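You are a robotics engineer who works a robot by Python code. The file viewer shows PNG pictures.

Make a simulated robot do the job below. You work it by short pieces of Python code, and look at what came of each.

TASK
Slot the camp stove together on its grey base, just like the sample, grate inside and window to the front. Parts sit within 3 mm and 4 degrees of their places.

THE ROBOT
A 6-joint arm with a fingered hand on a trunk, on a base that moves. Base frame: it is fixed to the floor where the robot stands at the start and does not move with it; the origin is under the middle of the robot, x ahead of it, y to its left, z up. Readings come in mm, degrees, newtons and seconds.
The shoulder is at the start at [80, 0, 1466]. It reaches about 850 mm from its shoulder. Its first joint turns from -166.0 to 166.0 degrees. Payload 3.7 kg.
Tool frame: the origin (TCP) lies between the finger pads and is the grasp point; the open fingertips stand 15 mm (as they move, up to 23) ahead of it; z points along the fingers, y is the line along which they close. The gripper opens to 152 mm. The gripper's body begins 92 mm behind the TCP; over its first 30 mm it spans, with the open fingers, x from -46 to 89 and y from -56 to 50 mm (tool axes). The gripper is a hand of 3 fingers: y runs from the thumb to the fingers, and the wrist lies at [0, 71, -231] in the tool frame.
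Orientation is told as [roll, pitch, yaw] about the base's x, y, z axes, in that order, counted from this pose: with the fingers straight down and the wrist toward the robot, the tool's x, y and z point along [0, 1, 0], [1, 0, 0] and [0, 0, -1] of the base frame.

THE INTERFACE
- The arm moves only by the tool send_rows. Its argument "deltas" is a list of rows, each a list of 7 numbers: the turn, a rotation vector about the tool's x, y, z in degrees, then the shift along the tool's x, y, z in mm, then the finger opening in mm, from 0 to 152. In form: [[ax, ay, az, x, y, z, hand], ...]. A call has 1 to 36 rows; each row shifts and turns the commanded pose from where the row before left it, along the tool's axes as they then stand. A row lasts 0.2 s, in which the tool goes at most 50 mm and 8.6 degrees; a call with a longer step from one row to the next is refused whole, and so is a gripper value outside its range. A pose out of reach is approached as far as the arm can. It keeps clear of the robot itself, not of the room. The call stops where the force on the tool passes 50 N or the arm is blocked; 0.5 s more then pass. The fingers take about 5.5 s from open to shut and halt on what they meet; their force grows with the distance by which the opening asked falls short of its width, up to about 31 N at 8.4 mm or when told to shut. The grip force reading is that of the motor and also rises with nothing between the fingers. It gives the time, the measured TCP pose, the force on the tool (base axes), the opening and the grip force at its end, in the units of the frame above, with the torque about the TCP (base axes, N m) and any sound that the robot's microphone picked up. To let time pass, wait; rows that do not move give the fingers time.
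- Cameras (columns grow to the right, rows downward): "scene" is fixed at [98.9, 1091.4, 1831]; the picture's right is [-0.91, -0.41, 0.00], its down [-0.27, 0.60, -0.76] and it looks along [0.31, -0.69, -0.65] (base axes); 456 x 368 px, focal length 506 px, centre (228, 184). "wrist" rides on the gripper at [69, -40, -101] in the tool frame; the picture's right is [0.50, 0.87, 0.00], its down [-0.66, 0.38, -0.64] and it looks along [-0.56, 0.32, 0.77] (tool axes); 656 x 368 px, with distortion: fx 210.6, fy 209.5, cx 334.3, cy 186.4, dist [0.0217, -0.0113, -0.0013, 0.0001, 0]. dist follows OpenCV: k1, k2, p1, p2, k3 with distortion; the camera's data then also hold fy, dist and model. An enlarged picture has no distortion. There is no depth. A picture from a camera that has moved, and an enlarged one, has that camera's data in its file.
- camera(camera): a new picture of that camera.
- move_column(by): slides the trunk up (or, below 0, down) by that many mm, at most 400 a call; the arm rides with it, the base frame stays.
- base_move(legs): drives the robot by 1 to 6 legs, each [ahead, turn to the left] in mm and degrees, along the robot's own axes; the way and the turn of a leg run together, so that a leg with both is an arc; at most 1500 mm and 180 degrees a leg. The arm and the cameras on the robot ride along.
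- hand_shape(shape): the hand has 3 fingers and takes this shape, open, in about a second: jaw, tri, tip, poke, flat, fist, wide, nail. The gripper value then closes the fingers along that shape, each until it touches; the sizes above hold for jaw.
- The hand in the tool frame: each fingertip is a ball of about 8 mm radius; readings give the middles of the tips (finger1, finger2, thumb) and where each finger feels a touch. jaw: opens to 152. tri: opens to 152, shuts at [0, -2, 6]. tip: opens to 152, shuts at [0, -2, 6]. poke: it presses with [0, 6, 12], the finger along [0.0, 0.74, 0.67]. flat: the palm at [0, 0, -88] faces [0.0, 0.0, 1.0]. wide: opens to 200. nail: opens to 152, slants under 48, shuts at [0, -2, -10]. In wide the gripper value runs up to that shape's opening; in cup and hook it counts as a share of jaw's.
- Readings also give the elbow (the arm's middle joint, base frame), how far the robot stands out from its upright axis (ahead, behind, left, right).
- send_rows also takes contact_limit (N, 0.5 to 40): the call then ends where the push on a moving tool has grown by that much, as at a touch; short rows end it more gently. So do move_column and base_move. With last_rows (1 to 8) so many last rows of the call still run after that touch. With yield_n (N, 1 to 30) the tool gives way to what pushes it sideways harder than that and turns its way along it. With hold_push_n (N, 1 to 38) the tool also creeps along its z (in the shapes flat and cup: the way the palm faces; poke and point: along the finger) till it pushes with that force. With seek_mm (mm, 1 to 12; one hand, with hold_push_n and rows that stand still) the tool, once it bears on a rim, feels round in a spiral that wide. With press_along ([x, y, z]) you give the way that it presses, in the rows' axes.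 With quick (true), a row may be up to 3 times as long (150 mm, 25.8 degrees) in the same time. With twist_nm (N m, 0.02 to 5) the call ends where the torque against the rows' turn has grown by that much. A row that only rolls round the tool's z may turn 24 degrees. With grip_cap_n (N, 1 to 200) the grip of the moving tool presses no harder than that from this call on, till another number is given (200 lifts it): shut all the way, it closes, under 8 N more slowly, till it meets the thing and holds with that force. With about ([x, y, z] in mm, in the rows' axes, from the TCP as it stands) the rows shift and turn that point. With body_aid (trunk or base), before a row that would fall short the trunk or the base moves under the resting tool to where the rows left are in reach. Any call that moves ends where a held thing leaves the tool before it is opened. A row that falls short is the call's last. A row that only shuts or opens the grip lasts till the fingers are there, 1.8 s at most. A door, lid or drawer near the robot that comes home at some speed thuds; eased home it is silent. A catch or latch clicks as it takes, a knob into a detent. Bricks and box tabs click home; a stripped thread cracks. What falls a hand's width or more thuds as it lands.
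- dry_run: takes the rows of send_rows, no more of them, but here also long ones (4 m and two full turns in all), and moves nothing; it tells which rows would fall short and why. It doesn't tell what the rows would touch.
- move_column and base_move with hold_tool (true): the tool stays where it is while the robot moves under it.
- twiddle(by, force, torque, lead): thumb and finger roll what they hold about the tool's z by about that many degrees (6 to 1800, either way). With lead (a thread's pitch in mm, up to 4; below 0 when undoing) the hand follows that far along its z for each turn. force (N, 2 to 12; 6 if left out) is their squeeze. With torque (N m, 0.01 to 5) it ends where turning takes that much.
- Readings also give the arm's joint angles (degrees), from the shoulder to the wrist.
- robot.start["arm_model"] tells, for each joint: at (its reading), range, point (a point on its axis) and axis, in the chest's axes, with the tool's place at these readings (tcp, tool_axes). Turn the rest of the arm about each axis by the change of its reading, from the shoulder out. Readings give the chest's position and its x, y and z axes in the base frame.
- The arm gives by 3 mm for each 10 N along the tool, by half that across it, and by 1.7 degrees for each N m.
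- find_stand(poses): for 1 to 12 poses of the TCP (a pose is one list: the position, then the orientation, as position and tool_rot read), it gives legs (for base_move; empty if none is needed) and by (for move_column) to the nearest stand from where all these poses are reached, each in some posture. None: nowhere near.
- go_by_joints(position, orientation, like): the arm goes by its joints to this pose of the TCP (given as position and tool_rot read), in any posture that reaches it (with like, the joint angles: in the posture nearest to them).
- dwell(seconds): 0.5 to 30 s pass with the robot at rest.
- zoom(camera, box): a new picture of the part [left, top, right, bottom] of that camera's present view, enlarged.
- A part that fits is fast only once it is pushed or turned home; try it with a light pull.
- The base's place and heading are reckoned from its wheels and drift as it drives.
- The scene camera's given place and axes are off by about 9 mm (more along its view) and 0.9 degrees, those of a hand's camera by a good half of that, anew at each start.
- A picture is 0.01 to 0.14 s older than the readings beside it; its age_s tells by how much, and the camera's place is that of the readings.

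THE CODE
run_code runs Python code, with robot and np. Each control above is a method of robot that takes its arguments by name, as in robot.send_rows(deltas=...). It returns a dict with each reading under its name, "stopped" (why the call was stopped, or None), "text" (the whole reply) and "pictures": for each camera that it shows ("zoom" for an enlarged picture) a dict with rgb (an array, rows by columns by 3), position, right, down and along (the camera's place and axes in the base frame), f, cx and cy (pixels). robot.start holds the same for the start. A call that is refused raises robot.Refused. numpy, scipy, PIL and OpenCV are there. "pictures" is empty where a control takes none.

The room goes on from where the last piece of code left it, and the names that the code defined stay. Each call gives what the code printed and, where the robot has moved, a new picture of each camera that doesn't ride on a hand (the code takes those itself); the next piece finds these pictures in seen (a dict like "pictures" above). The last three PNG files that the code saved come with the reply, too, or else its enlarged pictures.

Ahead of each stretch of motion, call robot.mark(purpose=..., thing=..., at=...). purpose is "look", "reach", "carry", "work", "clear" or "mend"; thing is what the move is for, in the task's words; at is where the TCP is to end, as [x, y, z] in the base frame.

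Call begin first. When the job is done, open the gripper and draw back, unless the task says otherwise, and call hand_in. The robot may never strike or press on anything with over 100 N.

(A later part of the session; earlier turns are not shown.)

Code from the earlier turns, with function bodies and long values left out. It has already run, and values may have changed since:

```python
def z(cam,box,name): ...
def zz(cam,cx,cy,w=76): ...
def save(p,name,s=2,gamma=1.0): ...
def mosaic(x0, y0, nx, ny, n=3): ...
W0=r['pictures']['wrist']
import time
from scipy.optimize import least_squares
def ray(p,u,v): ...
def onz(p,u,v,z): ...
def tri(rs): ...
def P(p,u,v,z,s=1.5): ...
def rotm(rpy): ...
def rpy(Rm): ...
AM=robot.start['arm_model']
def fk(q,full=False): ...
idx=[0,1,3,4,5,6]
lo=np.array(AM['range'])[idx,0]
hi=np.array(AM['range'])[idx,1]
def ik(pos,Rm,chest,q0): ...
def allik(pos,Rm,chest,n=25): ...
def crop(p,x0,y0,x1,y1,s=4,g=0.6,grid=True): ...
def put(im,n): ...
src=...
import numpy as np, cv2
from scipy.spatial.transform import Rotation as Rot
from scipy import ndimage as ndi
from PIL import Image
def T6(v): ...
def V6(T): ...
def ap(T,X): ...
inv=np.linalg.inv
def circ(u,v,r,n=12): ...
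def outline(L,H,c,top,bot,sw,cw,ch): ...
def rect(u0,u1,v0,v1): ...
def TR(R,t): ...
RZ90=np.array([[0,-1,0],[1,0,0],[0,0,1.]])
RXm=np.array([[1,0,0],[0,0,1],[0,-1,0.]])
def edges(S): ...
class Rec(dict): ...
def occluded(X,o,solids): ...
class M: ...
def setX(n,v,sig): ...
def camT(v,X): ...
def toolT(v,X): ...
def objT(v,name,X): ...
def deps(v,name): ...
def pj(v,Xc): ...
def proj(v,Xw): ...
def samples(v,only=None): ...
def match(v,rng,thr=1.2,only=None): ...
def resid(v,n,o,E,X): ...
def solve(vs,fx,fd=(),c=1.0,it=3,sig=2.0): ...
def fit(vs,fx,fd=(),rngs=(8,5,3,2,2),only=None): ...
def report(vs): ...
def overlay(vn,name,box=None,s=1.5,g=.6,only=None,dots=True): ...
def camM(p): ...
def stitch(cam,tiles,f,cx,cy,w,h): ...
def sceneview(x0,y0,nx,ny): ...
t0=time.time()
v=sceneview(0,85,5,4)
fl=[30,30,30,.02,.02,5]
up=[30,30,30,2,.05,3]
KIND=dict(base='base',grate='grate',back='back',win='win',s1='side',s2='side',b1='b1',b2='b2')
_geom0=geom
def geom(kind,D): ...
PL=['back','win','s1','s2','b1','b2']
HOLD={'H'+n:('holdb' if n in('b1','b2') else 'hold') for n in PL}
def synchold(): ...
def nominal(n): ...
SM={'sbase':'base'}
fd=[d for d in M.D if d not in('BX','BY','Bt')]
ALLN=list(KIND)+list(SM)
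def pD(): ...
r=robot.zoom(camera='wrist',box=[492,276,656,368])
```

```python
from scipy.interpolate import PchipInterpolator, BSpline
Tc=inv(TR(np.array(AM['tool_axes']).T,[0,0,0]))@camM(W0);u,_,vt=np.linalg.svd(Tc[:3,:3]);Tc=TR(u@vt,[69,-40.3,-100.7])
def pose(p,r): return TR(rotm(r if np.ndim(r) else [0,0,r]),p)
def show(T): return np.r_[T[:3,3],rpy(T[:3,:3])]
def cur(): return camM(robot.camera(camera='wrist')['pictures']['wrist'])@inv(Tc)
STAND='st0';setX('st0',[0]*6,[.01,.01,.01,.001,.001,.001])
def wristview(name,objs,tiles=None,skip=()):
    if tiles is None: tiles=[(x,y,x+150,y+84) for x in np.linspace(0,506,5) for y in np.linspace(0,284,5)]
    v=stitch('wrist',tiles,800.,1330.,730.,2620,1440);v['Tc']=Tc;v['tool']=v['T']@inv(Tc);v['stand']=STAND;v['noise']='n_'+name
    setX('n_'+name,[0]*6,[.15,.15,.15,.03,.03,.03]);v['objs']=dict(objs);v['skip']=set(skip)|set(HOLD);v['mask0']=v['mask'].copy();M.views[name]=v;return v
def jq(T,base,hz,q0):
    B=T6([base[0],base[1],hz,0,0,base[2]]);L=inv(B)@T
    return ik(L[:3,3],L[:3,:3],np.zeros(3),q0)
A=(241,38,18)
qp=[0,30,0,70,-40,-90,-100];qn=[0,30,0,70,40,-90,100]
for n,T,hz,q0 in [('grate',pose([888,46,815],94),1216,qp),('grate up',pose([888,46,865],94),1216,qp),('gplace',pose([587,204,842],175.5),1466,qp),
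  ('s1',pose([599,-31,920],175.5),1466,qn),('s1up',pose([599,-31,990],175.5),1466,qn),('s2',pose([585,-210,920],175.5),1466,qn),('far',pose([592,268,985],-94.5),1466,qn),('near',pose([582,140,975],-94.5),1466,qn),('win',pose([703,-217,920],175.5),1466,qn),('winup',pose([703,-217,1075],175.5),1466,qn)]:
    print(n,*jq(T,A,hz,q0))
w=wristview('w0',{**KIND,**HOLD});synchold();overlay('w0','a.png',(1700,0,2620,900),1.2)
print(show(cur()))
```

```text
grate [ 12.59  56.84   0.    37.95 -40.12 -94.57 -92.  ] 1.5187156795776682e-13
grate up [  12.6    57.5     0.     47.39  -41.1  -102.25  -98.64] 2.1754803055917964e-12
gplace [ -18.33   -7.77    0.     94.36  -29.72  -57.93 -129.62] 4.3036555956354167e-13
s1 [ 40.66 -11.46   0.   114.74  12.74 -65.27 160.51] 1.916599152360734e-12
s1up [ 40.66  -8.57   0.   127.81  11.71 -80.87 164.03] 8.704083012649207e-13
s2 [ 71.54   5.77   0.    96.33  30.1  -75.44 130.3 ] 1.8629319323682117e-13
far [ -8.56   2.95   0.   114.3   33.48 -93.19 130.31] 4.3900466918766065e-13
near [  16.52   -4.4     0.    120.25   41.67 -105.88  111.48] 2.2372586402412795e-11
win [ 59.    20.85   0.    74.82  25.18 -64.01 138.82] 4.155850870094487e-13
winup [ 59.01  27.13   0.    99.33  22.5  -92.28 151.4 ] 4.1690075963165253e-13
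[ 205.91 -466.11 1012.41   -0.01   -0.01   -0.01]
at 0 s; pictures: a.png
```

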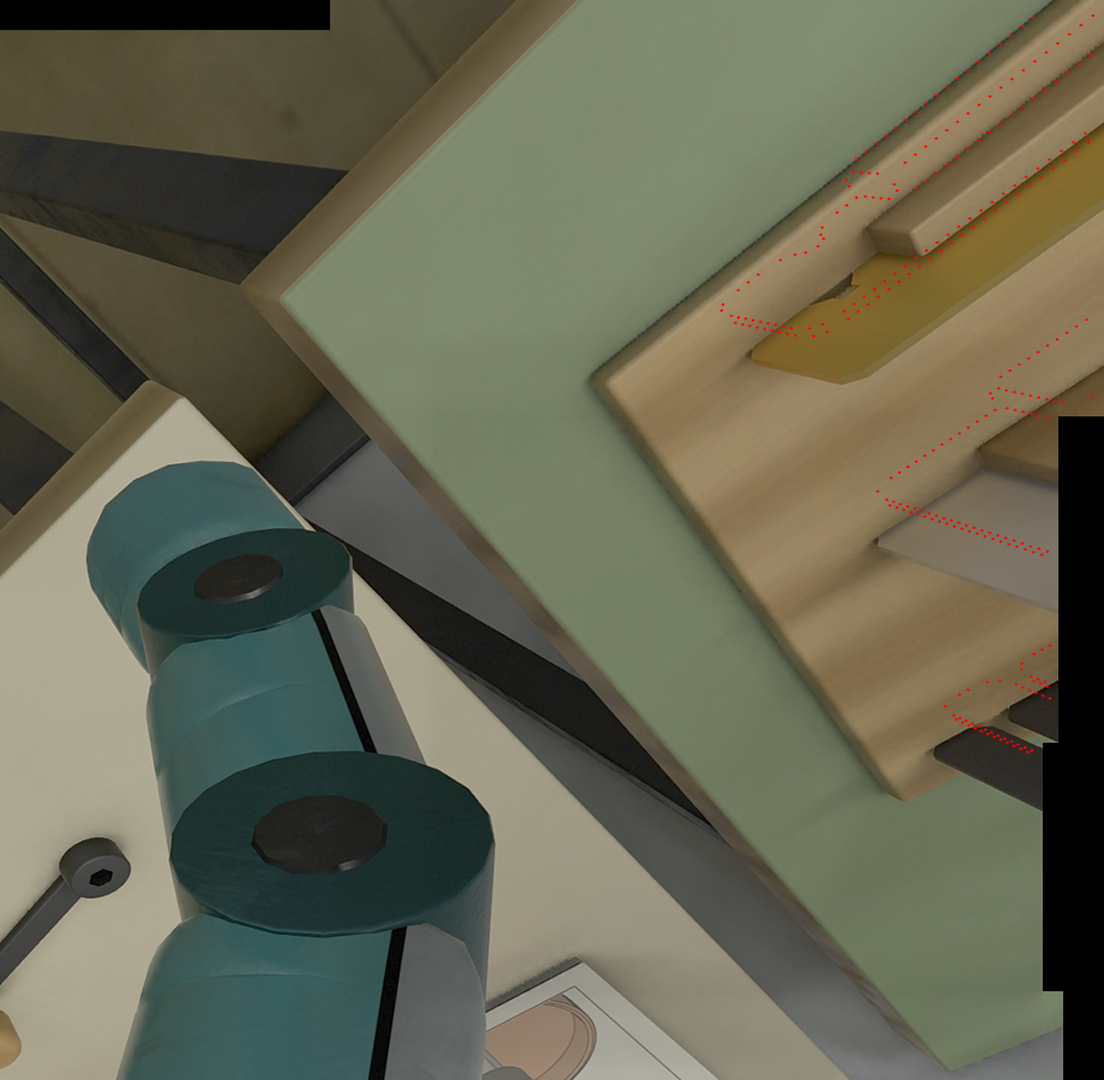

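```python
robot.mark(purpose='reach',thing='grate',at=[581,-342,1013])
r=robot.base_move(legs=[[245,18]]);print(r['text'])
```

```text
t: 2.3
position: [579.8, -339.4, 1012.9]
tool_rot: [0.0, 0.1, 18.4]
ft_force: [-0.4, 0.4, 0.3]
ft_torque: [0.0, 0.03, 0.01]
gripper_width: 151.7
finger_force: 0.1
shape: jaw
fingertips: [[73.1, 42.2, 6.2], [-73.3, 41.2, 5.8], [-0.5, -83.4, 6.2]]
joint angles: [67.1, 39.2, 0.0, 62.7, -40.3, -113.7, -80.0]
elbow: [468.7, -119.7, 1223.7]
trunk travel left (down, up): [-826.0, 14.0]
robot x, y, heading: [235.4, 38.7, 18.0]
stands out: [334.0, 268.0, 304.0, 552.0]
chest position: [237.4, 38.7, 1466.2]
chest axes: [[0.9496, 0.3134, -0.0019], [-0.3134, 0.9496, 0.0], [0.0018, 0.0006, 1.0]]
at 2 s; pictures: scene
```

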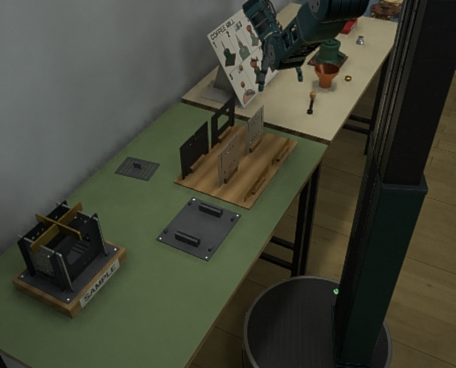

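```python
STAND='stA';setX('stA',[0]*6,[.01,.01,.01,.001,.001,.001]);setX('st0',[0]*6,[6,6,.3,.03,.03,1.])
w=wristview('w1',{**KIND,**HOLD});overlay('w1','a.png',None,.55)
print(show(cur()))
```

```text
[ 579.15 -339.27 1012.71   -0.05    0.08   18.22]
at 2 s; pictures: a.png
```

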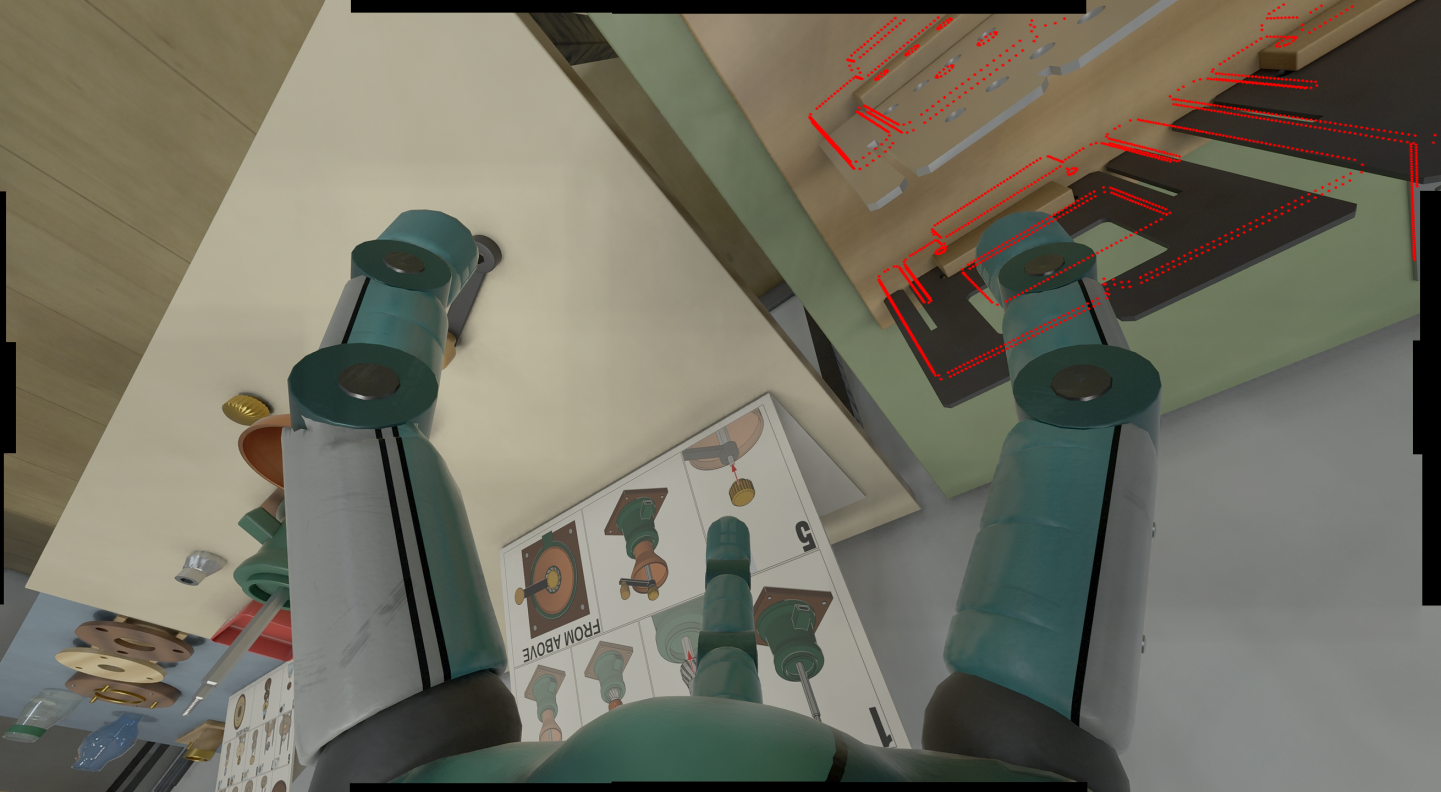

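```python
def handmask(v,dil=12):
    im=cv2.GaussianBlur(v['rgb'].astype(np.float32),(0,0),2)+2
    m=((im[...,1]>im[...,0]*1.4)&(im[...,2]>im[...,0]*1.3)).astype(np.uint8)
    m=cv2.morphologyEx(m,cv2.MORPH_OPEN,np.ones((7,7)))
    m=cv2.morphologyEx(m,cv2.MORPH_CLOSE,np.ones((25,25)))
    if 'mask0' not in v: v['mask0']=v['mask'].copy()
    v['mask']=v['mask0']&(cv2.dilate(m,cv2.getStructuringElement(cv2.MORPH_ELLIPSE,(2*dil+1,2*dil+1)))==0)
def near3d(v,n,uv):
    E,_=edges(geom(v['objs'][n],M.D));X=ap(objT(v,n,M.X),E.reshape(-1,3));return X[np.linalg.norm(proj(v,X)-uv,axis=1).argmin()]
cor=[('win',(940,379),(948,407)),('win',(1362,165),(1356,207)),('win',(879,278),(885,302)),('s2',(855,167),(871,209)),('s2',(810,117),(819,143)),('back',(1171,99),(1172,124))]
Xs=np.array([near3d(w,n,np.array(a)/.55) for n,a,b in cor]);U=np.array([b for n,a,b in cor])/.55
c0=TR(np.eye(3),[650,-200,850])
GT=lambda x:c0@T6([x[0],x[1],x[2],0,0,x[3]])@inv(c0)
s=least_squares(lambda x:np.r_[(proj(w,ap(GT(x),Xs))-U).ravel(),x[3]*3],np.zeros(4));print(s.x,s.fun)
Gt=GT(s.x)
for n in list(KIND)+['sbase']: M.X[n]=V6(Gt@T6(M.X[n]));M.X0[n][:3]=M.X[n][:3]
sv=M.views['sc0'];M.X['cs']=V6(inv(sv['T'])@Gt@camT(sv,M.X));print(M.X['cs'])
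synchold()
for n in('w0','w1'): handmask(M.views[n],30)
fit(['w1'],['cw'],rngs=(8,5,3));print(M.X['cw'])
fit(['w0'],['st0'],rngs=(12,8,5,3));print(M.X['st0'])
overlay('w1','a.png','auto');overlay('w0','b.png','auto')
```

```text
[15.02 -3.6   3.04  0.27] [-3.24 -7.9   2.9   1.62  0.59 -8.84 -2.98  4.25  0.1   2.4   3.    4.55  0.8 ]
[-3.32 -8.42  1.14 -0.04 -0.42  0.45]
[-0.96 -0.15  3.9   0.43  0.34  0.23]
[-11.21 -18.37  -0.06   0.01  -0.01   2.  ]
at 2 s; pictures: a.png, b.png
```

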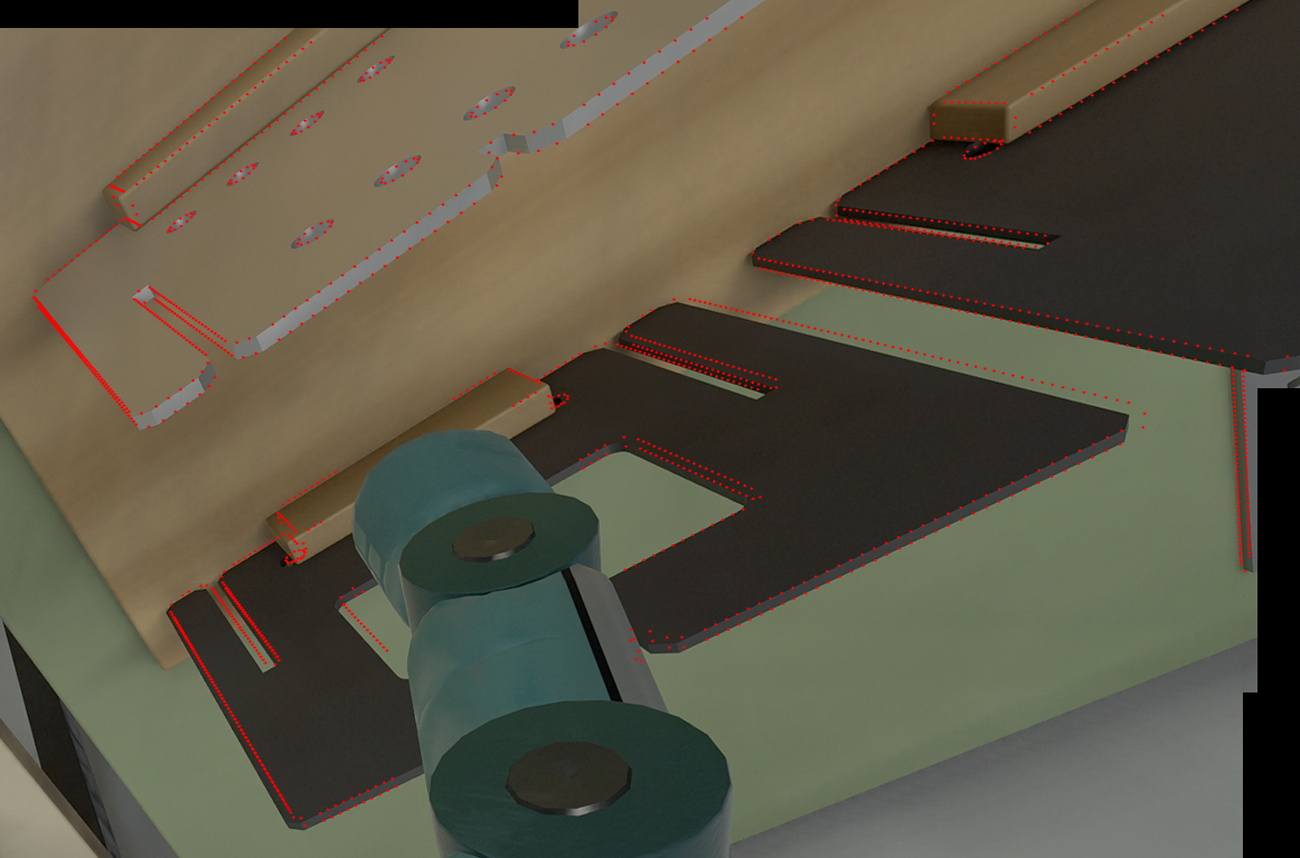

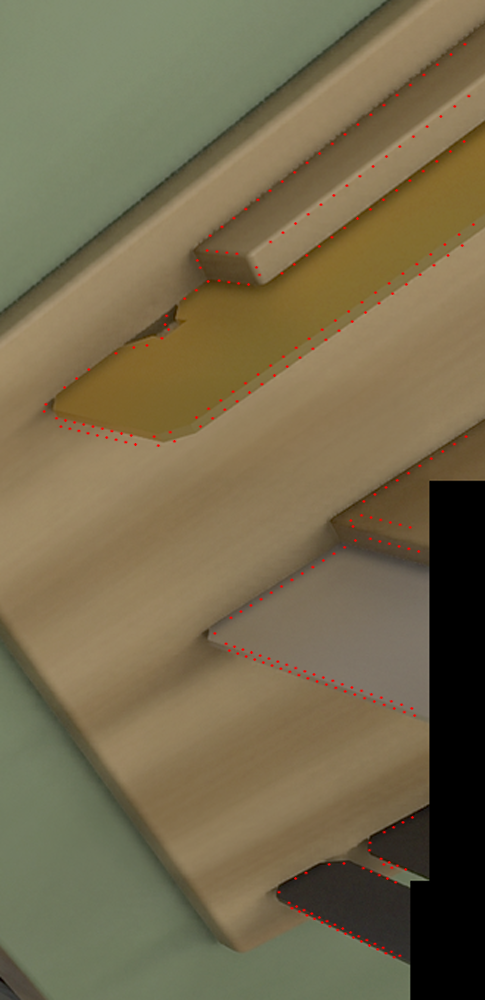

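```python
fit(['w1'],['win'],rngs=(14,10,6,3),only=['win'])
VS=['sc0','w1']
def noises(vs): return [M.views[n]['noise'] for n in vs if M.views[n]['cam']=='wrist']
fit(VS,ALLN+['cs','cw']+noises(VS),fd,rngs=(4,3,2,2));report(VS);pD()
for n in list(KIND)+['cs','cw']: print(n,M.X[n],M.sd[n])
def mkpath(T0,wps,vmax=40,wmax=7,nmin=2):
    # smooth curve from T0 shaped by control poses wps (last is the goal); eased in and out
    Ts=[T0]+list(wps);P_=np.array([show(T) for T in Ts]);P_[:,5]=np.degrees(np.unwrap(np.radians(P_[:,5])))
    k=min(2,len(P_)-1);kn=np.r_[[0]*k,np.linspace(0,1,len(P_)-k+1),[1]*k]
    C=BSpline(kn,P_,k)(np.linspace(0,1,800));d=np.diff(C,axis=0)
    s=np.r_[0,np.cumsum(np.maximum(np.linalg.norm(d[:,:3],axis=1)/vmax,np.linalg.norm(d[:,3:],axis=1)/wmax)+1e-9)]
    n=nmin
    while True:
        pr=np.minimum(1,np.minimum(np.arange(n)+1,n-np.arange(n))/3.)
        if pr.sum()>=s[-1]: break
        n+=1
    ss=np.cumsum(pr)/pr.sum()*s[-1];Q=np.array([np.interp(ss,s,C[:,j]) for j in range(6)]).T
    return [pose(q[:3],q[3:]) for q in Q]
def torows(T0,Ts,g):
    rows=[];g=np.ones(len(Ts))*g
    for T,gg in zip(Ts,g):
        d=inv(T0)@T;rows.append([float(x) for x in np.r_[Rot.from_matrix(d[:3,:3]).as_rotvec(degrees=True),d[:3,3],gg]]);T0=T
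    return rows
T0=cur();print(M.X['grate'])
Ts=mkpath(T0,[pose([680,-240,1060],60),pose([850,0,1085],88)]);print(len(Ts))
A=(237.4,38.7,18.2);q=r['joint angles']
for T in Ts: q,e=jq(T,A,1466,q);print(show(T),q,round(e,2))
print(robot.dry_run(deltas=torows(T0,Ts,50))['text'])
```

```text
sc0 base:558/575 0.18 grate:859/960 0.12 back:602/615 0.19 win:652/659 0.21 s1:529/536 0.16 s2:528/528 0.15 b1:226/232 0.11 b2:178/192 0.09 sbase:160/169 0.26 sm_back:358/379 0.33 sm_win:683/704 0.28 sm_s1:351/357 0.35 sm_s2:316/319 0.52 sm_b1:243/243 0.26 sm_b2:205/205 0.34 sm_grate:220/236 0.16
w1 grate:85/85 0.28 back:230/233 0.14 win:582/596 0.10 s2:385/398 0.25
t=3.02 H=128.58 c=2.89 sL=135.48 wL=164.52 ax=49.86 ay=64.45 sd=64.36 wd=64.21 nd=9.94 sw=4.11 cw=3.40 ch=3.51 r=3.63 p1=15.83 h1=103.01 p2=15.93 h2=39.29 p3=15.95 h3=15.86 h4=103.51 ww=39.67 w0=49.39 w1=99.03 b1L=168.70 b2L=139.77 bH=29.89 bc=3.13 bd=14.07 bn=5.72 bcw=3.40 bch=3.59 gL=121.18 gW=91.40 g0=20.83 gp=11.92 gs=3.67 gl=71.18 gt=2.83 tL=25.43 tH=24.62 tt=2.95 BX=166.00 BY=197.00 Bt=4.00 rg=3.48 rw=8.28 rH=23.44 rc=1.78 rch=6.71 rL=71.17 kx=68.55 kw=6.86 kH=13.19 kc=2.97 kch=5.14 kL=11.91
base [598.41 200.58 803.21  -0.    -0.    -4.11] [4.26 4.51 4.85 0.02 0.02 0.29]
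grate [903.93  43.34 798.04   0.    -0.     4.41] [4.24 4.82 4.72 0.02 0.02 0.3 ]
back [730.48 -37.18 805.58   0.09  -0.   -94.01] [4.27 4.5  4.69 0.08 0.04 0.29]
win [ 717.47 -220.23  805.7     1.4     0.    -94.04] [4.51 4.48 4.69 0.08 0.04 0.29]
s1 [611.52 -33.91 805.45   0.1    0.01 -93.94] [4.47 5.42 5.4  0.11 0.05 0.3 ]
s2 [ 598.76 -211.59  805.69    0.12    0.01  -93.99] [4.49 4.36 4.68 0.08 0.04 0.29]
b1 [513.08 -22.07 804.71   0.43  -0.   -94.06] [4.66 6.83 6.75 0.48 0.05 0.3 ]
b2 [ 502.   -211.38  799.68    0.27   -0.    -94.02] [5.27 9.99 8.55 0.67 0.05 0.32]
cs [ 1.34 -7.11  2.35 -0.01 -0.55  0.36] [6.51 4.1  5.31 0.05 0.22 0.19]
cw [ 1.5  -2.25  0.99  0.28 -0.09  0.21] [4.22 4.01 5.26 0.07 0.2  0.22]
[903.93  43.34 798.04   0.    -0.     4.41]
14
[ 584.84 -333.61 1015.34   -0.05    0.07   20.54] [  65.99   38.52    0.     64.53  -40.85 -113.82  -81.8 ] 0.0
[ 596.72 -321.45 1020.56   -0.04    0.07   25.19] [  63.82   37.37    0.     67.86  -41.67 -113.88  -85.35] 0.0
[ 615.85 -301.   1028.3    -0.04    0.05   32.17] [  60.26   35.92    0.     72.3   -42.64 -113.9   -90.2 ] 0.0
[ 636.68 -277.66 1035.94   -0.03    0.04   39.15] [  56.32   34.83    0.     76.04  -43.34 -113.9   -94.47] 0.0
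[ 659.39 -251.15 1043.45   -0.02    0.03   46.12] [  51.95   34.17    0.     78.96  -43.81 -113.88  -98.08] 0.0
[ 683.91 -221.43 1050.76   -0.02    0.02   53.03] [  47.18   34.04    0.     80.87  -44.1  -113.8  -100.96] 0.0
[ 708.46 -190.73 1057.34   -0.01    0.02   59.38] [  42.4    34.48    0.     81.54  -44.2  -113.62 -102.92] 0.0
[ 732.68 -159.61 1063.22   -0.01    0.01   65.17] [  37.74   35.47    0.     81.01  -44.15 -113.25 -104.06] 0.0
[ 756.61 -128.17 1068.5    -0.      0.01   70.47] [  33.24   36.99    0.     79.32  -43.96 -112.62 -104.49] 0.0
[ 780.28  -96.45 1073.25   -0.      0.     75.36] [  28.94   39.02    0.     76.44  -43.61 -111.65 -104.27] 0.0
[ 803.72  -64.49 1077.56   -0.      0.     79.88] [  24.87   41.6     0.     72.31  -43.13 -110.24 -103.45] 0.0
[ 826.95  -32.33 1081.46   -0.      0.     84.09] [  21.05   44.78    0.     66.77  -42.51 -108.27 -102.03] 0.0
[ 842.34  -10.8  1083.86   -0.      0.     86.73] [  18.65   47.31    0.     62.13  -42.03 -106.56 -100.71] 0.0
[ 850.    0. 1085.    0.    0.   88.] [  17.49   48.72    0.     59.45  -41.78 -105.55  -99.92] 0.0
every row is in reach
fingertips at the last pose, as now bent (base frame): [[776.0, 43.0, 1080.0], [922.0, 38.0, 1080.0], [845.0, -85.0, 1079.0]]
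at 2 s; pictures: scene
```

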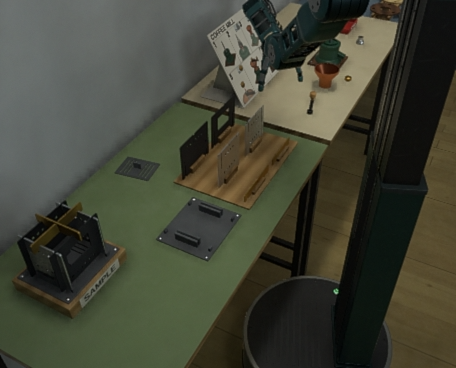

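```python
LAST=r
def brief(r):
    global LAST;LAST=r
    print({k:r.get(k) for k in ('stopped','position','tool_rot','ft_force','ft_torque','gripper_width','finger_force','fingertips','joint angles')})
    ex={k:x for k,x in r.items() if k not in robot.start}
    if ex: print(ex)
def basenow():
    c=LAST['chest position'];a=LAST['chest axes'][0];return (c[0],c[1],np.degrees(np.arctan2(a[1],a[0]))),c[2]
def check(Ts,verbose=False):
    B,hz=basenow();q=LAST['joint angles'];mm=99;ee=0
    for T in Ts:
        q,e=jq(T,B,hz,q);m=np.minimum(q[idx]-lo,hi-q[idx]).min();mm=min(mm,m);ee=max(e,ee)
        if verbose: print(show(T),q,round(e,2))
    print('rows',len(Ts),'min joint margin %.1f err %.2f'%(mm,ee),'end',q);return ee
def go(wps,g,purpose,thing,vmax=40,wmax=7,dry=False,extra=0,**kw):
    T0=cur();Ts=mkpath(T0,wps,vmax,wmax);Ts+=[Ts[-1]]*extra;rows=torows(T0,Ts,g);e=check(Ts,dry)
    d=robot.dry_run(deltas=rows)['text']
    if dry or e>.5 or not d.startswith('every row is in reach'): print(d);return None
    robot.mark(purpose=purpose,thing=thing,at=[float(x) for x in wps[-1][:3,3]])
    r=robot.send_rows(deltas=rows,**kw);brief(r);T=cur();print('now',show(T),'err',show(T)-show(wps[-1]));return r
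r=go([pose([640,-275,1035],48),pose([715,-185,1050],68)],50,'reach','grate')
w=wristview('w2',{**KIND,**HOLD});synchold();handmask(w,25);overlay('w2','a.png',None,.55)
```

```text
rows 10 min joint margin 1.4 err 0.00 end [  41.46   32.9     0.     82.79  -42.7  -108.67 -108.01]
{'stopped': None, 'position': [714.9, -186.6, 1049.7], 'tool_rot': [-0.2, 0.0, 68.1], 'ft_force': [0.9, -0.3, 0.2], 'ft_torque': [0.0, -0.04, -0.03], 'gripper_width': 48.9, 'finger_force': 0.1, 'fingertips': [[28.3, 16.1, 6.1], [-27.1, 16.6, 6.2], [0.2, -32.9, 5.6]], 'joint angles': [41.5, 32.9, 0.0, 83.0, -42.8, -108.8, -108.3]}
{"joints allow a turn about the tool's z of": [10.0, -70.0]}
now [ 713.27 -185.11 1051.58   -0.04    0.09   68.04] err [-1.73 -0.11  1.58 -0.04  0.09  0.04]
at 5 s; pictures: scene, a.png
```

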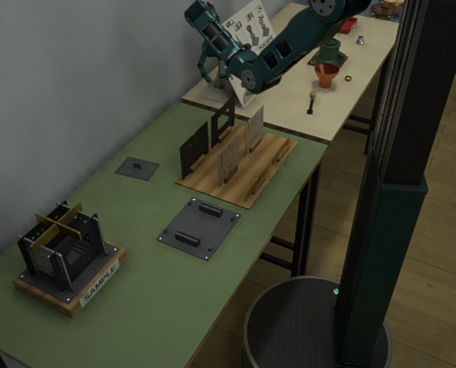

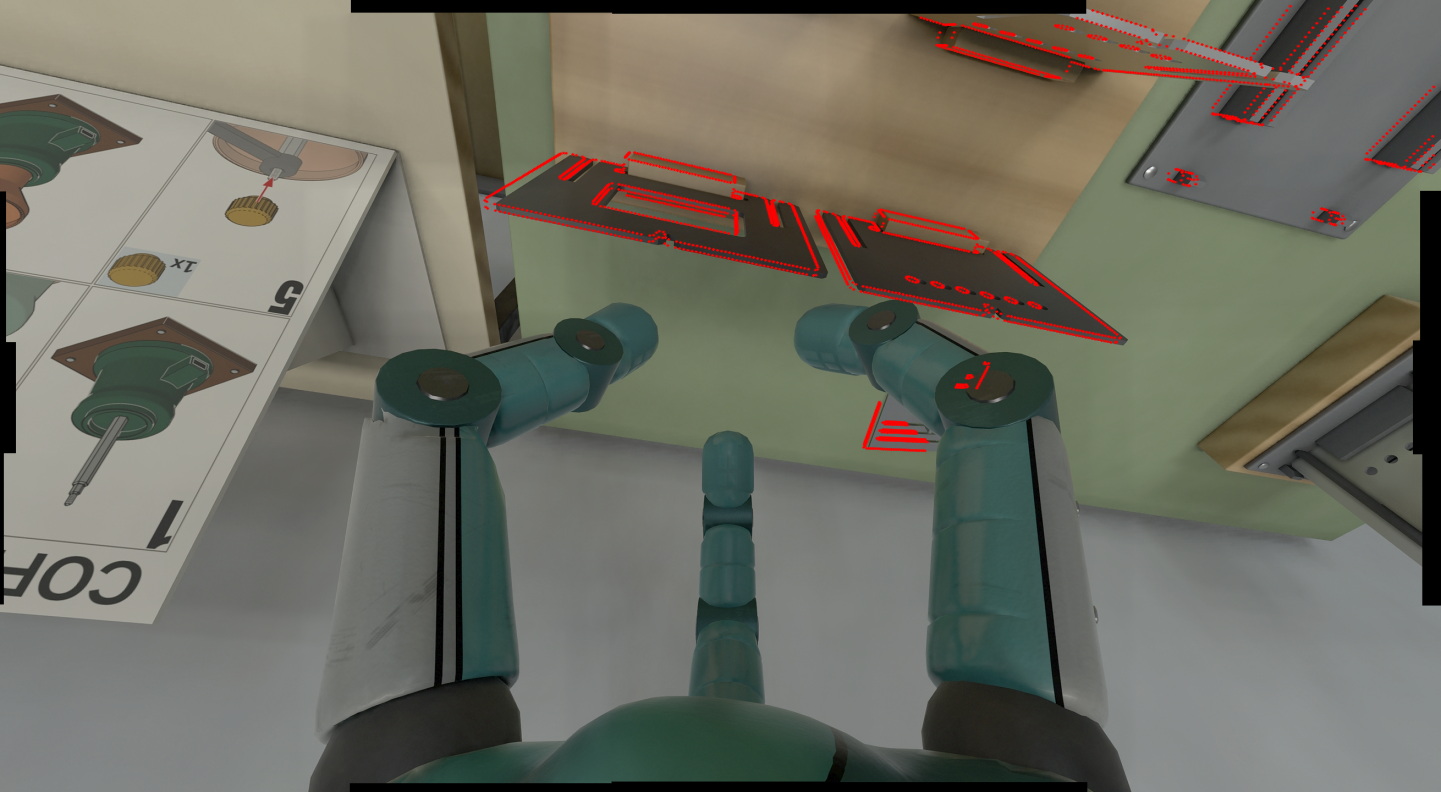

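```python
def lock(name,rngs=(14,10,6,4,3,2),only=None):
    n='n_'+name;s=M.Xsig[n].copy();M.Xsig[n]=np.array([3,3,3,.3,.3,.3]);fit([name],[n],rngs=rngs,only=only);print(name,'offset',M.X[n],M.sd[n]);M.Xsig[n]=s
lock('w2')
VS=['sc0','w1','w2']
for n in('n_w1','n_w2'): M.Xsig[n]=np.array([.3,.3,.3,.05,.05,.05])
fit(VS,ALLN+['cs','cw']+noises(VS),fd,rngs=(3,3,2,2));report(VS);pD()
for n in list(KIND)+['cs','cw']+noises(VS): print(n,M.X[n],M.sd[n])
synchold();overlay('w2','a.png','auto')
def drawtips(vn,tips,name):
    v=M.views[vn];im=(255*(v['rgb']/255.)**.6).astype(np.uint8).copy();Ci=inv(v['Tc']@T6(M.X['cw']));U=[]
    for t in tips:
        c=ap(Ci,np.array(t));d=np.linalg.norm(c);e=c/d;a=np.cross(e,[0,1,0]);a/=np.linalg.norm(a);b=np.cross(e,a);rr=8*d/np.sqrt(d*d-64)
        for th in np.arange(36)*np.pi/18:
            u=pj(v,c+rr*(a*np.cos(th)+b*np.sin(th)));U.append(u);cv2.circle(im,(int((u[0]-.5)*16),int((u[1]-.5)*16)),14,(255,0,0),-1,cv2.LINE_AA,4)
    U=np.array(U);x0,y0=(U.min(0)-80).astype(int);x1,y1=(U.max(0)+80).astype(int);put(cv2.resize(im[y0:y1,x0:x1],None,fx=1.8,fy=1.8),name)
drawtips('w2',LAST['fingertips'],'b.png')
```

```text
w2 offset [-0.89 -5.08  0.21 -0.01 -0.15  0.05] [0.08 0.1  0.1  0.03 0.02 0.01]
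sc0 base:559/576 0.19 grate:856/957 0.14 back:610/622 0.18 win:658/668 0.21 s1:544/552 0.17 s2:536/538 0.16 b1:227/233 0.12 b2:182/197 0.10 sbase:165/174 0.30 sm_back:377/381 0.33 sm_win:683/705 0.28 sm_s1:358/364 0.40 sm_s2:312/318 0.48 sm_b1:244/244 0.27 sm_b2:205/205 0.34 sm_grate:223/236 0.12
w1 grate:84/84 0.24 back:224/229 0.14 win:581/598 0.11 s2:386/397 0.18
w2 base:269/277 0.20 grate:258/311 0.14 back:575/593 0.09 win:662/678 0.07 s1:343/347 0.14
t=3.02 H=128.69 c=2.88 sL=135.26 wL=164.64 ax=49.71 ay=64.49 sd=64.46 wd=64.25 nd=10.00 sw=4.11 cw=3.41 ch=3.50 r=3.94 p1=15.88 h1=102.78 p2=15.91 h2=39.18 p3=15.87 h3=15.84 h4=102.79 ww=39.69 w0=49.45 w1=99.11 b1L=168.79 b2L=139.71 bH=29.91 bc=3.11 bd=14.08 bn=5.67 bcw=3.40 bch=3.56 gL=121.20 gW=91.42 g0=20.83 gp=11.92 gs=3.62 gl=71.13 gt=2.86 tL=25.45 tH=24.67 tt=2.95 BX=166.00 BY=197.00 Bt=4.00 rg=3.49 rw=8.27 rH=23.51 rc=1.83 rch=6.69 rL=71.28 kx=68.31 kw=7.06 kH=13.24 kc=3.16 kch=4.61 kL=11.89
base [593.6  204.46 804.78  -0.    -0.    -4.13] [1.62 0.84 4.49 0.02 0.02 0.28]
grate [899.41  46.46 798.99   0.    -0.     4.34] [1.01 2.09 4.51 0.02 0.02 0.29]
back [725.68 -33.94 806.76   0.06  -0.   -94.1 ] [0.7  1.3  4.5  0.06 0.04 0.28]
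win [ 712.47 -217.06  806.88    1.37   -0.    -94.11] [0.76 1.24 4.5  0.06 0.04 0.28]
s1 [606.56 -30.32 806.79   0.06   0.   -94.09] [0.69 0.84 4.49 0.05 0.05 0.28]
s2 [ 593.76 -208.42  806.76    0.1     0.    -94.1 ] [0.72 0.77 4.5  0.07 0.04 0.28]
b1 [508.19 -18.73 805.85   0.4   -0.   -94.12] [2.13 5.47 6.65 0.48 0.05 0.29]
b2 [ 496.57 -207.02  801.74    0.29   -0.    -94.08] [2.87 8.98 8.31 0.66 0.05 0.31]
cs [ 2.74 -5.42 -3.62 -0.04 -0.49  0.38] [6.03 3.57 3.29 0.05 0.21 0.18]
cw [ 0.7  -6.13 -4.06  0.24 -0.18  0.25] [0.86 2.91 3.48 0.06 0.18 0.21]
n_w1 [ 0.03  0.02 -0.11  0.01  0.05 -0.01] [0.3  0.3  0.23 0.04 0.04 0.04]
n_w2 [-0.01 -0.03  0.12 -0.01 -0.05  0.01] [0.3  0.3  0.23 0.04 0.04 0.04]
at 5 s; pictures: a.png, b.png
```

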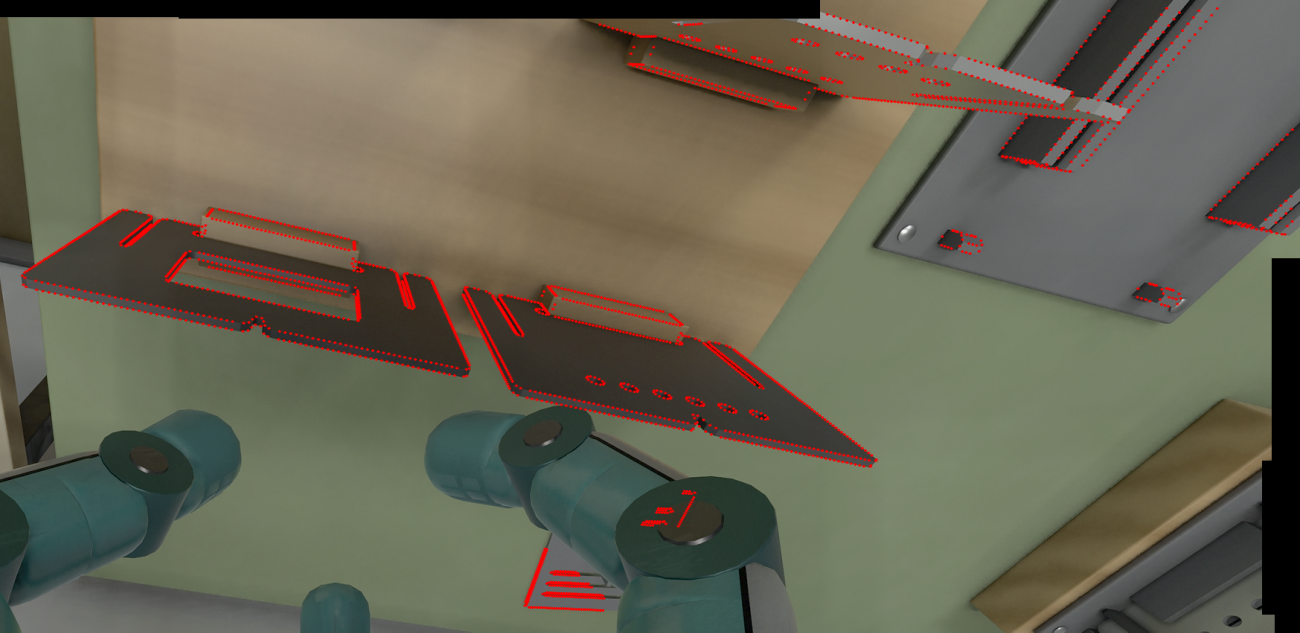

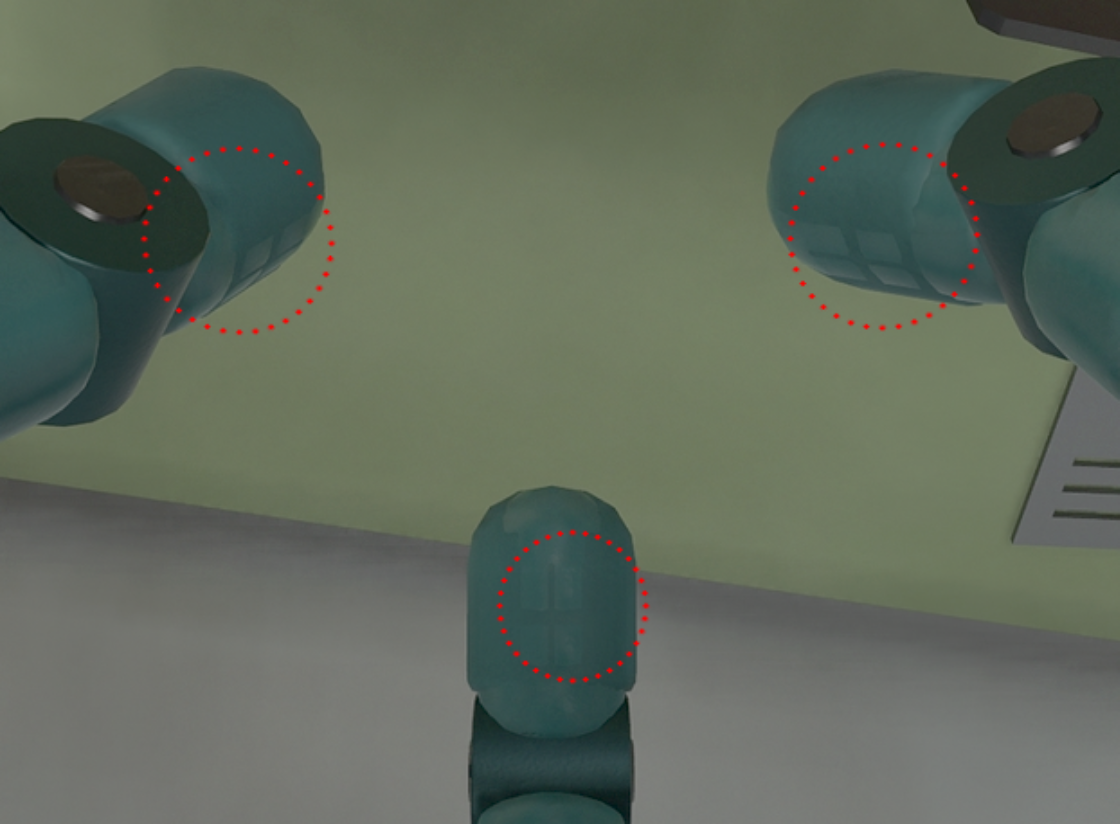

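```python
def gridcrop(v,c,hw=110,s=2):
    x0,y0=int(c[0]-hw),int(c[1]-hw);im=crop(v,x0,y0,x0+2*hw,y0+2*hw,s);return im,(x0,y0)
ims=[];TC={}
for vn,tips in [('w1',[[72.7,42,6],[-72.7,42,6],[0,-84,6]]),('w2',[[28.1,16.2,6],[-28.1,16.2,6],[0,-32.5,6]])]:
    v=M.views[vn];row=[]
    for i,t in enumerate(tips):
        im,o=gridcrop(v,pj(v,ap(inv(Tc),np.array(t,float))));row.append(im);TC[vn,i]=(np.array(t,float),o);print(vn,i,o)
    ims.append(np.hstack(row))
put(np.vstack(ims),'a.png')
```

```text
w1 0 (1770, 322)
w1 1 (1221, 863)
w1 2 (673, 321)
w2 0 (1405, 490)
w2 1 (1221, 710)
w2 2 (1038, 490)
at 5 s; pictures: a.png
```

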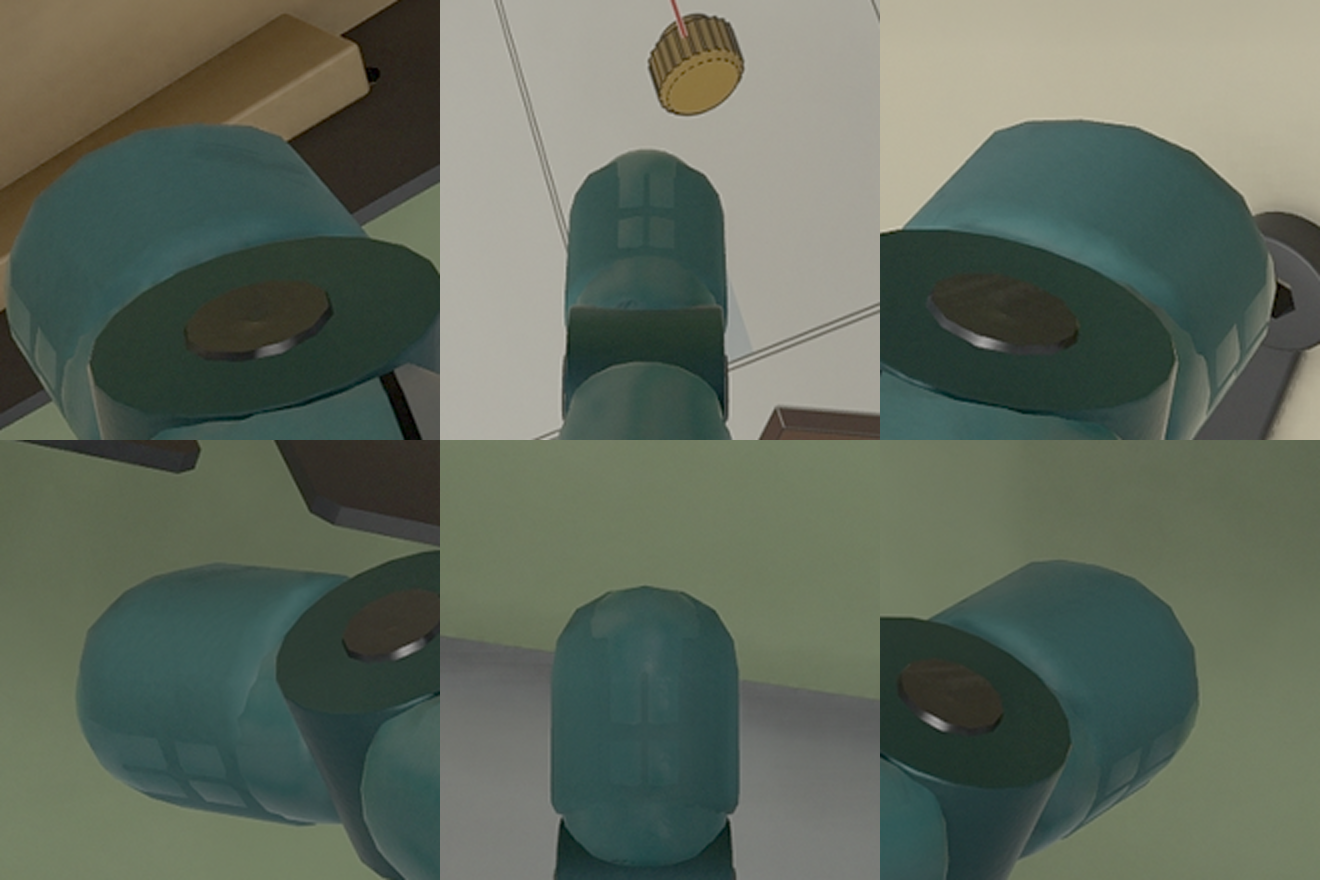

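```python
sil={('w1',0):[(10,270),(35,205),(85,155),(140,128),(200,123),(250,126)],('w1',1):[(570,215),(585,178),(615,157),(645,149),(675,156),(705,177),(722,212)],('w1',2):[(1272,270),(1245,200),(1195,152),(1140,126),(1080,120),(1030,122)],
('w2',0):[(215,562),(165,570),(125,590),(88,632),(77,695),(87,745),(120,782),(165,802)],('w2',1):[(553,675),(560,637),(580,607),(610,592),(646,585),(682,592),(712,607),(732,637),(740,675)],('w2',2):[(1045,562),(1085,560),(1130,572),(1172,607),(1195,655),(1198,705),(1180,745)]}
rays=[];cen=[]
for (vn,i),pts in sil.items():
    t,o=TC[vn,i]
    for p in pts:
        u=(np.array(p)-[440*i,440*(vn=='w2')])/2+o;d=np.array([(u[0]-1330)/800,(u[1]-730)/800,1]);rays.append(d/np.linalg.norm(d));cen.append(t)
rays=np.array(rays);cen=np.array(cen)
def ft(x): return np.r_[(np.linalg.norm(np.cross(ap(inv(Tc@T6(x[:6])),cen),rays),axis=1)-x[6])/.4,(x[3:6]-[.24,-.18,.25])/[.06,.2,.2]]
s=least_squares(ft,[0,0,0,0,0,0,8.8]);print(s.x,np.sqrt(np.diag(inv(s.jac.T@s.jac))),np.std(s.fun)*.4)
M.X0['cw'][:3]=s.x[:3];M.Xsig['cw'][:3]=[.5,.5,.7]
nice=dict(t=3,H=130,c=3,ax=50,ay=65,sd=65,wd=65,nd=10,r=4,p1=16,p2=16,p3=16,ww=40,w0=50,w1=100,gp=12,g0=21)
for d in M.D: M.D0[d]=M.D[d]*1.009
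M.D0.update(nice);M.Dsig.update({k:.5 for k in nice})
solve(VS,ALLN+['cs','cw']+noises(VS),fd,it=4)
fit(VS,ALLN+['cs','cw']+noises(VS),fd,rngs=(2,2));report(VS);pD()
for n in list(KIND)+['cs','cw']+noises(VS): print(n,M.X[n],M.sd[n])
```

```text
[ 2.13 -0.82 -3.26  0.26 -0.18 -0.1   9.04] [0.46 0.2  0.3  0.06 0.17 0.1  0.09] 0.32466244092244034
sc0 base:561/575 0.19 grate:858/958 0.13 back:632/644 0.19 win:677/699 0.22 s1:543/547 0.16 s2:533/535 0.16 b1:228/234 0.12 b2:185/202 0.10 sbase:170/180 0.30 sm_back:380/385 0.33 sm_win:686/709 0.25 sm_s1:362/367 0.59 sm_s2:311/317 0.60 sm_b1:244/244 0.25 sm_b2:205/205 0.35 sm_grate:222/236 0.11
w1 grate:84/84 0.27 back:232/241 0.13 win:585/606 0.11 s2:387/399 0.16
w2 base:271/280 0.22 grate:257/311 0.16 back:610/628 0.08 win:695/737 0.08 s1:345/348 0.14
t=3.02 H=129.17 c=2.95 sL=135.48 wL=165.00 ax=49.79 ay=64.63 sd=64.90 wd=64.70 nd=10.02 sw=4.12 cw=3.46 ch=3.51 r=3.96 p1=15.92 h1=103.18 p2=15.94 h2=39.39 p3=15.89 h3=16.02 h4=103.17 ww=39.79 w0=49.72 w1=99.54 b1L=169.08 b2L=139.78 bH=30.02 bc=3.16 bd=14.22 bn=5.74 bcw=3.42 bch=3.74 gL=121.46 gW=91.63 g0=20.87 gp=11.94 gs=3.62 gl=71.26 gt=2.85 tL=25.42 tH=24.65 tt=2.93 BX=166.00 BY=197.00 Bt=4.00 rg=3.37 rw=8.30 rH=23.65 rc=1.89 rch=6.71 rL=71.44 kx=68.45 kw=7.08 kH=13.41 kc=3.17 kch=4.63 kL=11.91
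base [591.25 206.07 807.23  -0.    -0.    -3.48] [1.32 0.6  0.76 0.02 0.02 0.19]
grate [899.52  51.34 801.31   0.    -0.     4.98] [0.91 1.31 0.8  0.02 0.02 0.21]
back [726.34 -31.23 809.08   0.04   0.   -93.44] [0.66 0.78 0.74 0.06 0.04 0.19]
win [ 715.21 -214.91  809.16    1.34    0.    -93.45] [0.5  0.74 0.74 0.06 0.04 0.19]
s1 [606.91 -29.02 809.21   0.03   0.   -93.45] [0.65 0.54 0.73 0.05 0.05 0.19]
s2 [ 596.14 -207.66  809.13    0.07    0.01  -93.45] [0.48 0.47 0.74 0.07 0.04 0.19]
b1 [508.06 -18.25 808.7    0.36  -0.   -93.47] [2.17 5.4  5.04 0.48 0.05 0.21]
b2 [ 498.12 -205.58  805.71    0.31   -0.    -93.44] [2.89 8.88 7.13 0.65 0.05 0.24]
cs [15.47 -7.95 -9.77 -0.08 -0.96 -0.08] [4.44 1.36 1.57 0.04 0.14 0.13]
cw [ 2.13 -1.79 -4.75  0.29  0.22 -0.26] [0.42 0.45 0.6  0.05 0.13 0.15]
n_w1 [ 0.46  0.32 -0.09  0.01  0.04 -0.02] [0.28 0.27 0.23 0.04 0.04 0.04]
n_w2 [-0.07 -0.54  0.1  -0.02 -0.06  0.01] [0.28 0.27 0.23 0.04 0.04 0.04]
at 5 s; pictures: none, as the robot has not moved
```

```python
NS=np.array([.8,.8,.8,.08,.08,.08])
for n in noises(VS): M.Xsig[n]=NS
solve(VS,ALLN+['cs','cw']+noises(VS),fd,it=3)
for n in ['base','grate','cs','cw']+noises(VS): print(n,M.X[n],M.sd[n])
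def grasp(Tp,h,flip,u=0,tilt=0):
    F=np.diag([-1,1,-1.]) if flip else np.diag([1,-1,-1.])
    return Tp@TR(F,[u,0,h])@T6([0,0,0,0,tilt,0])@T6([0,3.2,-6,0,0,0])
def up(T,dz,dx=0,dy=0): T=T.copy();T[:3,3]+=[dx,dy,dz];return T
Tg=grasp(T6(M.X['grate']),16.5,True,tilt=-10);print(show(Tg))
for hz in(1290,1266,1240): print(hz,jq(Tg,A,hz,qp),jq(up(Tg,45),A,hz,qp))
go([up(Tg,245)],40,'reach','grate',dry=True)
```

```text
base [594.9  205.2  807.12  -0.    -0.    -3.81] [1.85 0.85 0.92 0.02 0.02 0.24]
grate [902.03  48.84 801.35   0.    -0.     4.67] [1.34 1.59 0.95 0.02 0.02 0.25]
cs [ 7.13 -8.47 -7.11 -0.07 -0.73  0.15] [5.64 1.44 1.69 0.04 0.18 0.16]
cw [ 2.06 -1.17 -3.73  0.26  0.02 -0.  ] [0.47 0.48 0.67 0.07 0.16 0.19]
n_w1 [ 1.27  0.62 -0.07  0.02  0.05 -0.02] [0.65 0.62 0.57 0.06 0.06 0.06]
n_w2 [-0.4  -1.32  0.18 -0.03 -0.06  0.01] [0.63 0.63 0.57 0.06 0.06 0.06]
[900.73  51.95 823.76 -10.    -0.    94.67]
1290 (array([ 12.38,  50.28,   0.  ,  36.86, -40.79, -80.94, -80.76]), np.float64(8.306328142879206e-13)) (array([ 12.38,  48.99,   0.  ,  49.36, -40.18, -89.47, -88.06]), np.float64(1.3168857186074643e-13))
1266 (array([ 12.38,  49.17,   0.  ,  44.42, -40.3 , -85.84, -84.98]), np.float64(2.1069025741672326e-13)) (array([ 12.38,  49.35,   0.  ,  53.84, -40.25, -93.17, -91.18]), np.float64(1.214237410044093e-13))
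1240 (array([ 12.38,  49.02,   0.  ,  50.38, -40.18, -90.28, -88.74]), np.float64(2.2139869167200247e-13)) (array([ 12.38,  50.24,   0.  ,  57.68, -40.52, -96.77, -94.26]), np.float64(6.526830789293586e-14))
[ 721.08 -175.24 1052.3    -0.45    0.09   69.15] [  39.84   33.03    0.     83.31  -42.93 -109.08 -107.85] 0.0
[ 736.7  -155.48 1053.73   -1.28    0.08   71.36] [  36.93   33.41    0.     82.92  -42.87 -108.89 -106.76] 0.0
[ 760.13 -125.85 1055.88   -2.53    0.07   74.69] [  32.7    34.36    0.     81.61  -42.7  -108.26 -104.98] 0.0
[ 783.57  -96.22 1058.02   -3.77    0.06   78.02] [  28.68   35.73    0.     79.43  -42.42 -107.17 -103.05] 0.0
[ 807.    -66.58 1060.17   -5.02    0.05   81.35] [  24.9    37.54    0.     76.37  -42.05 -105.59 -100.99] 0.0
[ 830.43  -36.95 1062.32   -6.27    0.03   84.68] [  21.37   39.78    0.     72.39  -41.61 -103.48  -98.8 ] 0.0
[ 853.87   -7.32 1064.47   -7.51    0.02   88.01] [  18.1    42.49    0.     67.38  -41.13 -100.77  -96.46] 0.0
[ 877.3    22.31 1066.62   -8.76    0.01   91.34] [ 15.1   45.76   0.    61.12 -40.65 -97.35 -93.9 ] 0.0
[ 892.92   42.07 1068.05   -9.59    0.     93.56] [ 13.25  48.34   0.    56.04 -40.37 -94.59 -92.  ] 0.0
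[ 900.73   51.95 1068.76  -10.     -0.     94.67] [ 12.37  49.79   0.    53.14 -40.25 -93.02 -90.96] 0.0
rows 10 min joint margin 5.9 err 0.00 end [ 12.37  49.79   0.    53.14 -40.25 -93.02 -90.96]
every row is in reach
fingertips at the last pose, as now bent (base frame): [[873.0, 65.0, 1058.0], [928.0, 69.0, 1068.0], [904.0, 18.0, 1062.0]]
at 5 s; pictures: scene
```

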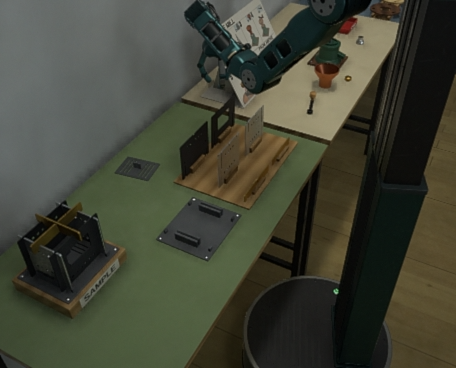

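```python
r=go([up(Tg,245)],40,'reach','grate')
w=wristview('w3',{**KIND,**HOLD,**SM});M.Xsig['n_w3']=NS;handmask(w,25);w['rd']=LAST
robot.mark(purpose='reach',thing='grate',at=[float(x) for x in up(Tg,45)[:3,3]])
r=robot.move_column(by=-200);brief(r);print(show(cur()))
w=wristview('w4',{'grate':'grate',**SM});M.Xsig['n_w4']=NS;handmask(w,25);w['rd']=LAST
overlay('w3','a.png',None,.55);overlay('w4','b.png',None,.55)
```

```text
rows 10 min joint margin 5.9 err 0.00 end [ 12.37  49.79   0.    53.14 -40.25 -93.02 -90.96]
{'stopped': None, 'position': [900.8, 50.2, 1068.3], 'tool_rot': [-10.3, 0.1, 94.7], 'ft_force': [-0.3, 0.4, -0.4], 'ft_torque': [0.0, -0.01, 0.01], 'gripper_width': 40.1, 'finger_force': 0.0, 'fingertips': [[23.9, 14.3, 5.2], [-23.2, 14.1, 5.8], [-0.4, -28.0, 6.4]], 'joint angles': [12.4, 49.4, 0.0, 53.7, -40.3, -92.8, -91.0]}
{"joints allow a turn about the tool's z of": [30.0, -70.0]}
now [ 899.64   52.17 1070.67  -10.37   -0.01   94.66] err [-1.09  0.22  1.91 -0.37 -0.01 -0.01]
{'stopped': None, 'position': [901.2, 50.8, 869.7], 'tool_rot': [-10.3, 0.1, 94.6], 'ft_force': [-0.4, -0.9, 0.3], 'ft_torque': [0.0, 0.01, 0.02], 'gripper_width': 40.1, 'finger_force': 0.0, 'fingertips': [[23.9, 14.3, 5.2], [-23.2, 14.1, 5.8], [-0.4, -28.0, 6.4]], 'joint angles': [12.5, 49.5, 0.0, 53.5, -40.2, -92.7, -91.0]}
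[900.21  50.7  869.41 -10.38  -0.05  94.71]
at 10 s; pictures: scene, a.png, b.png
```

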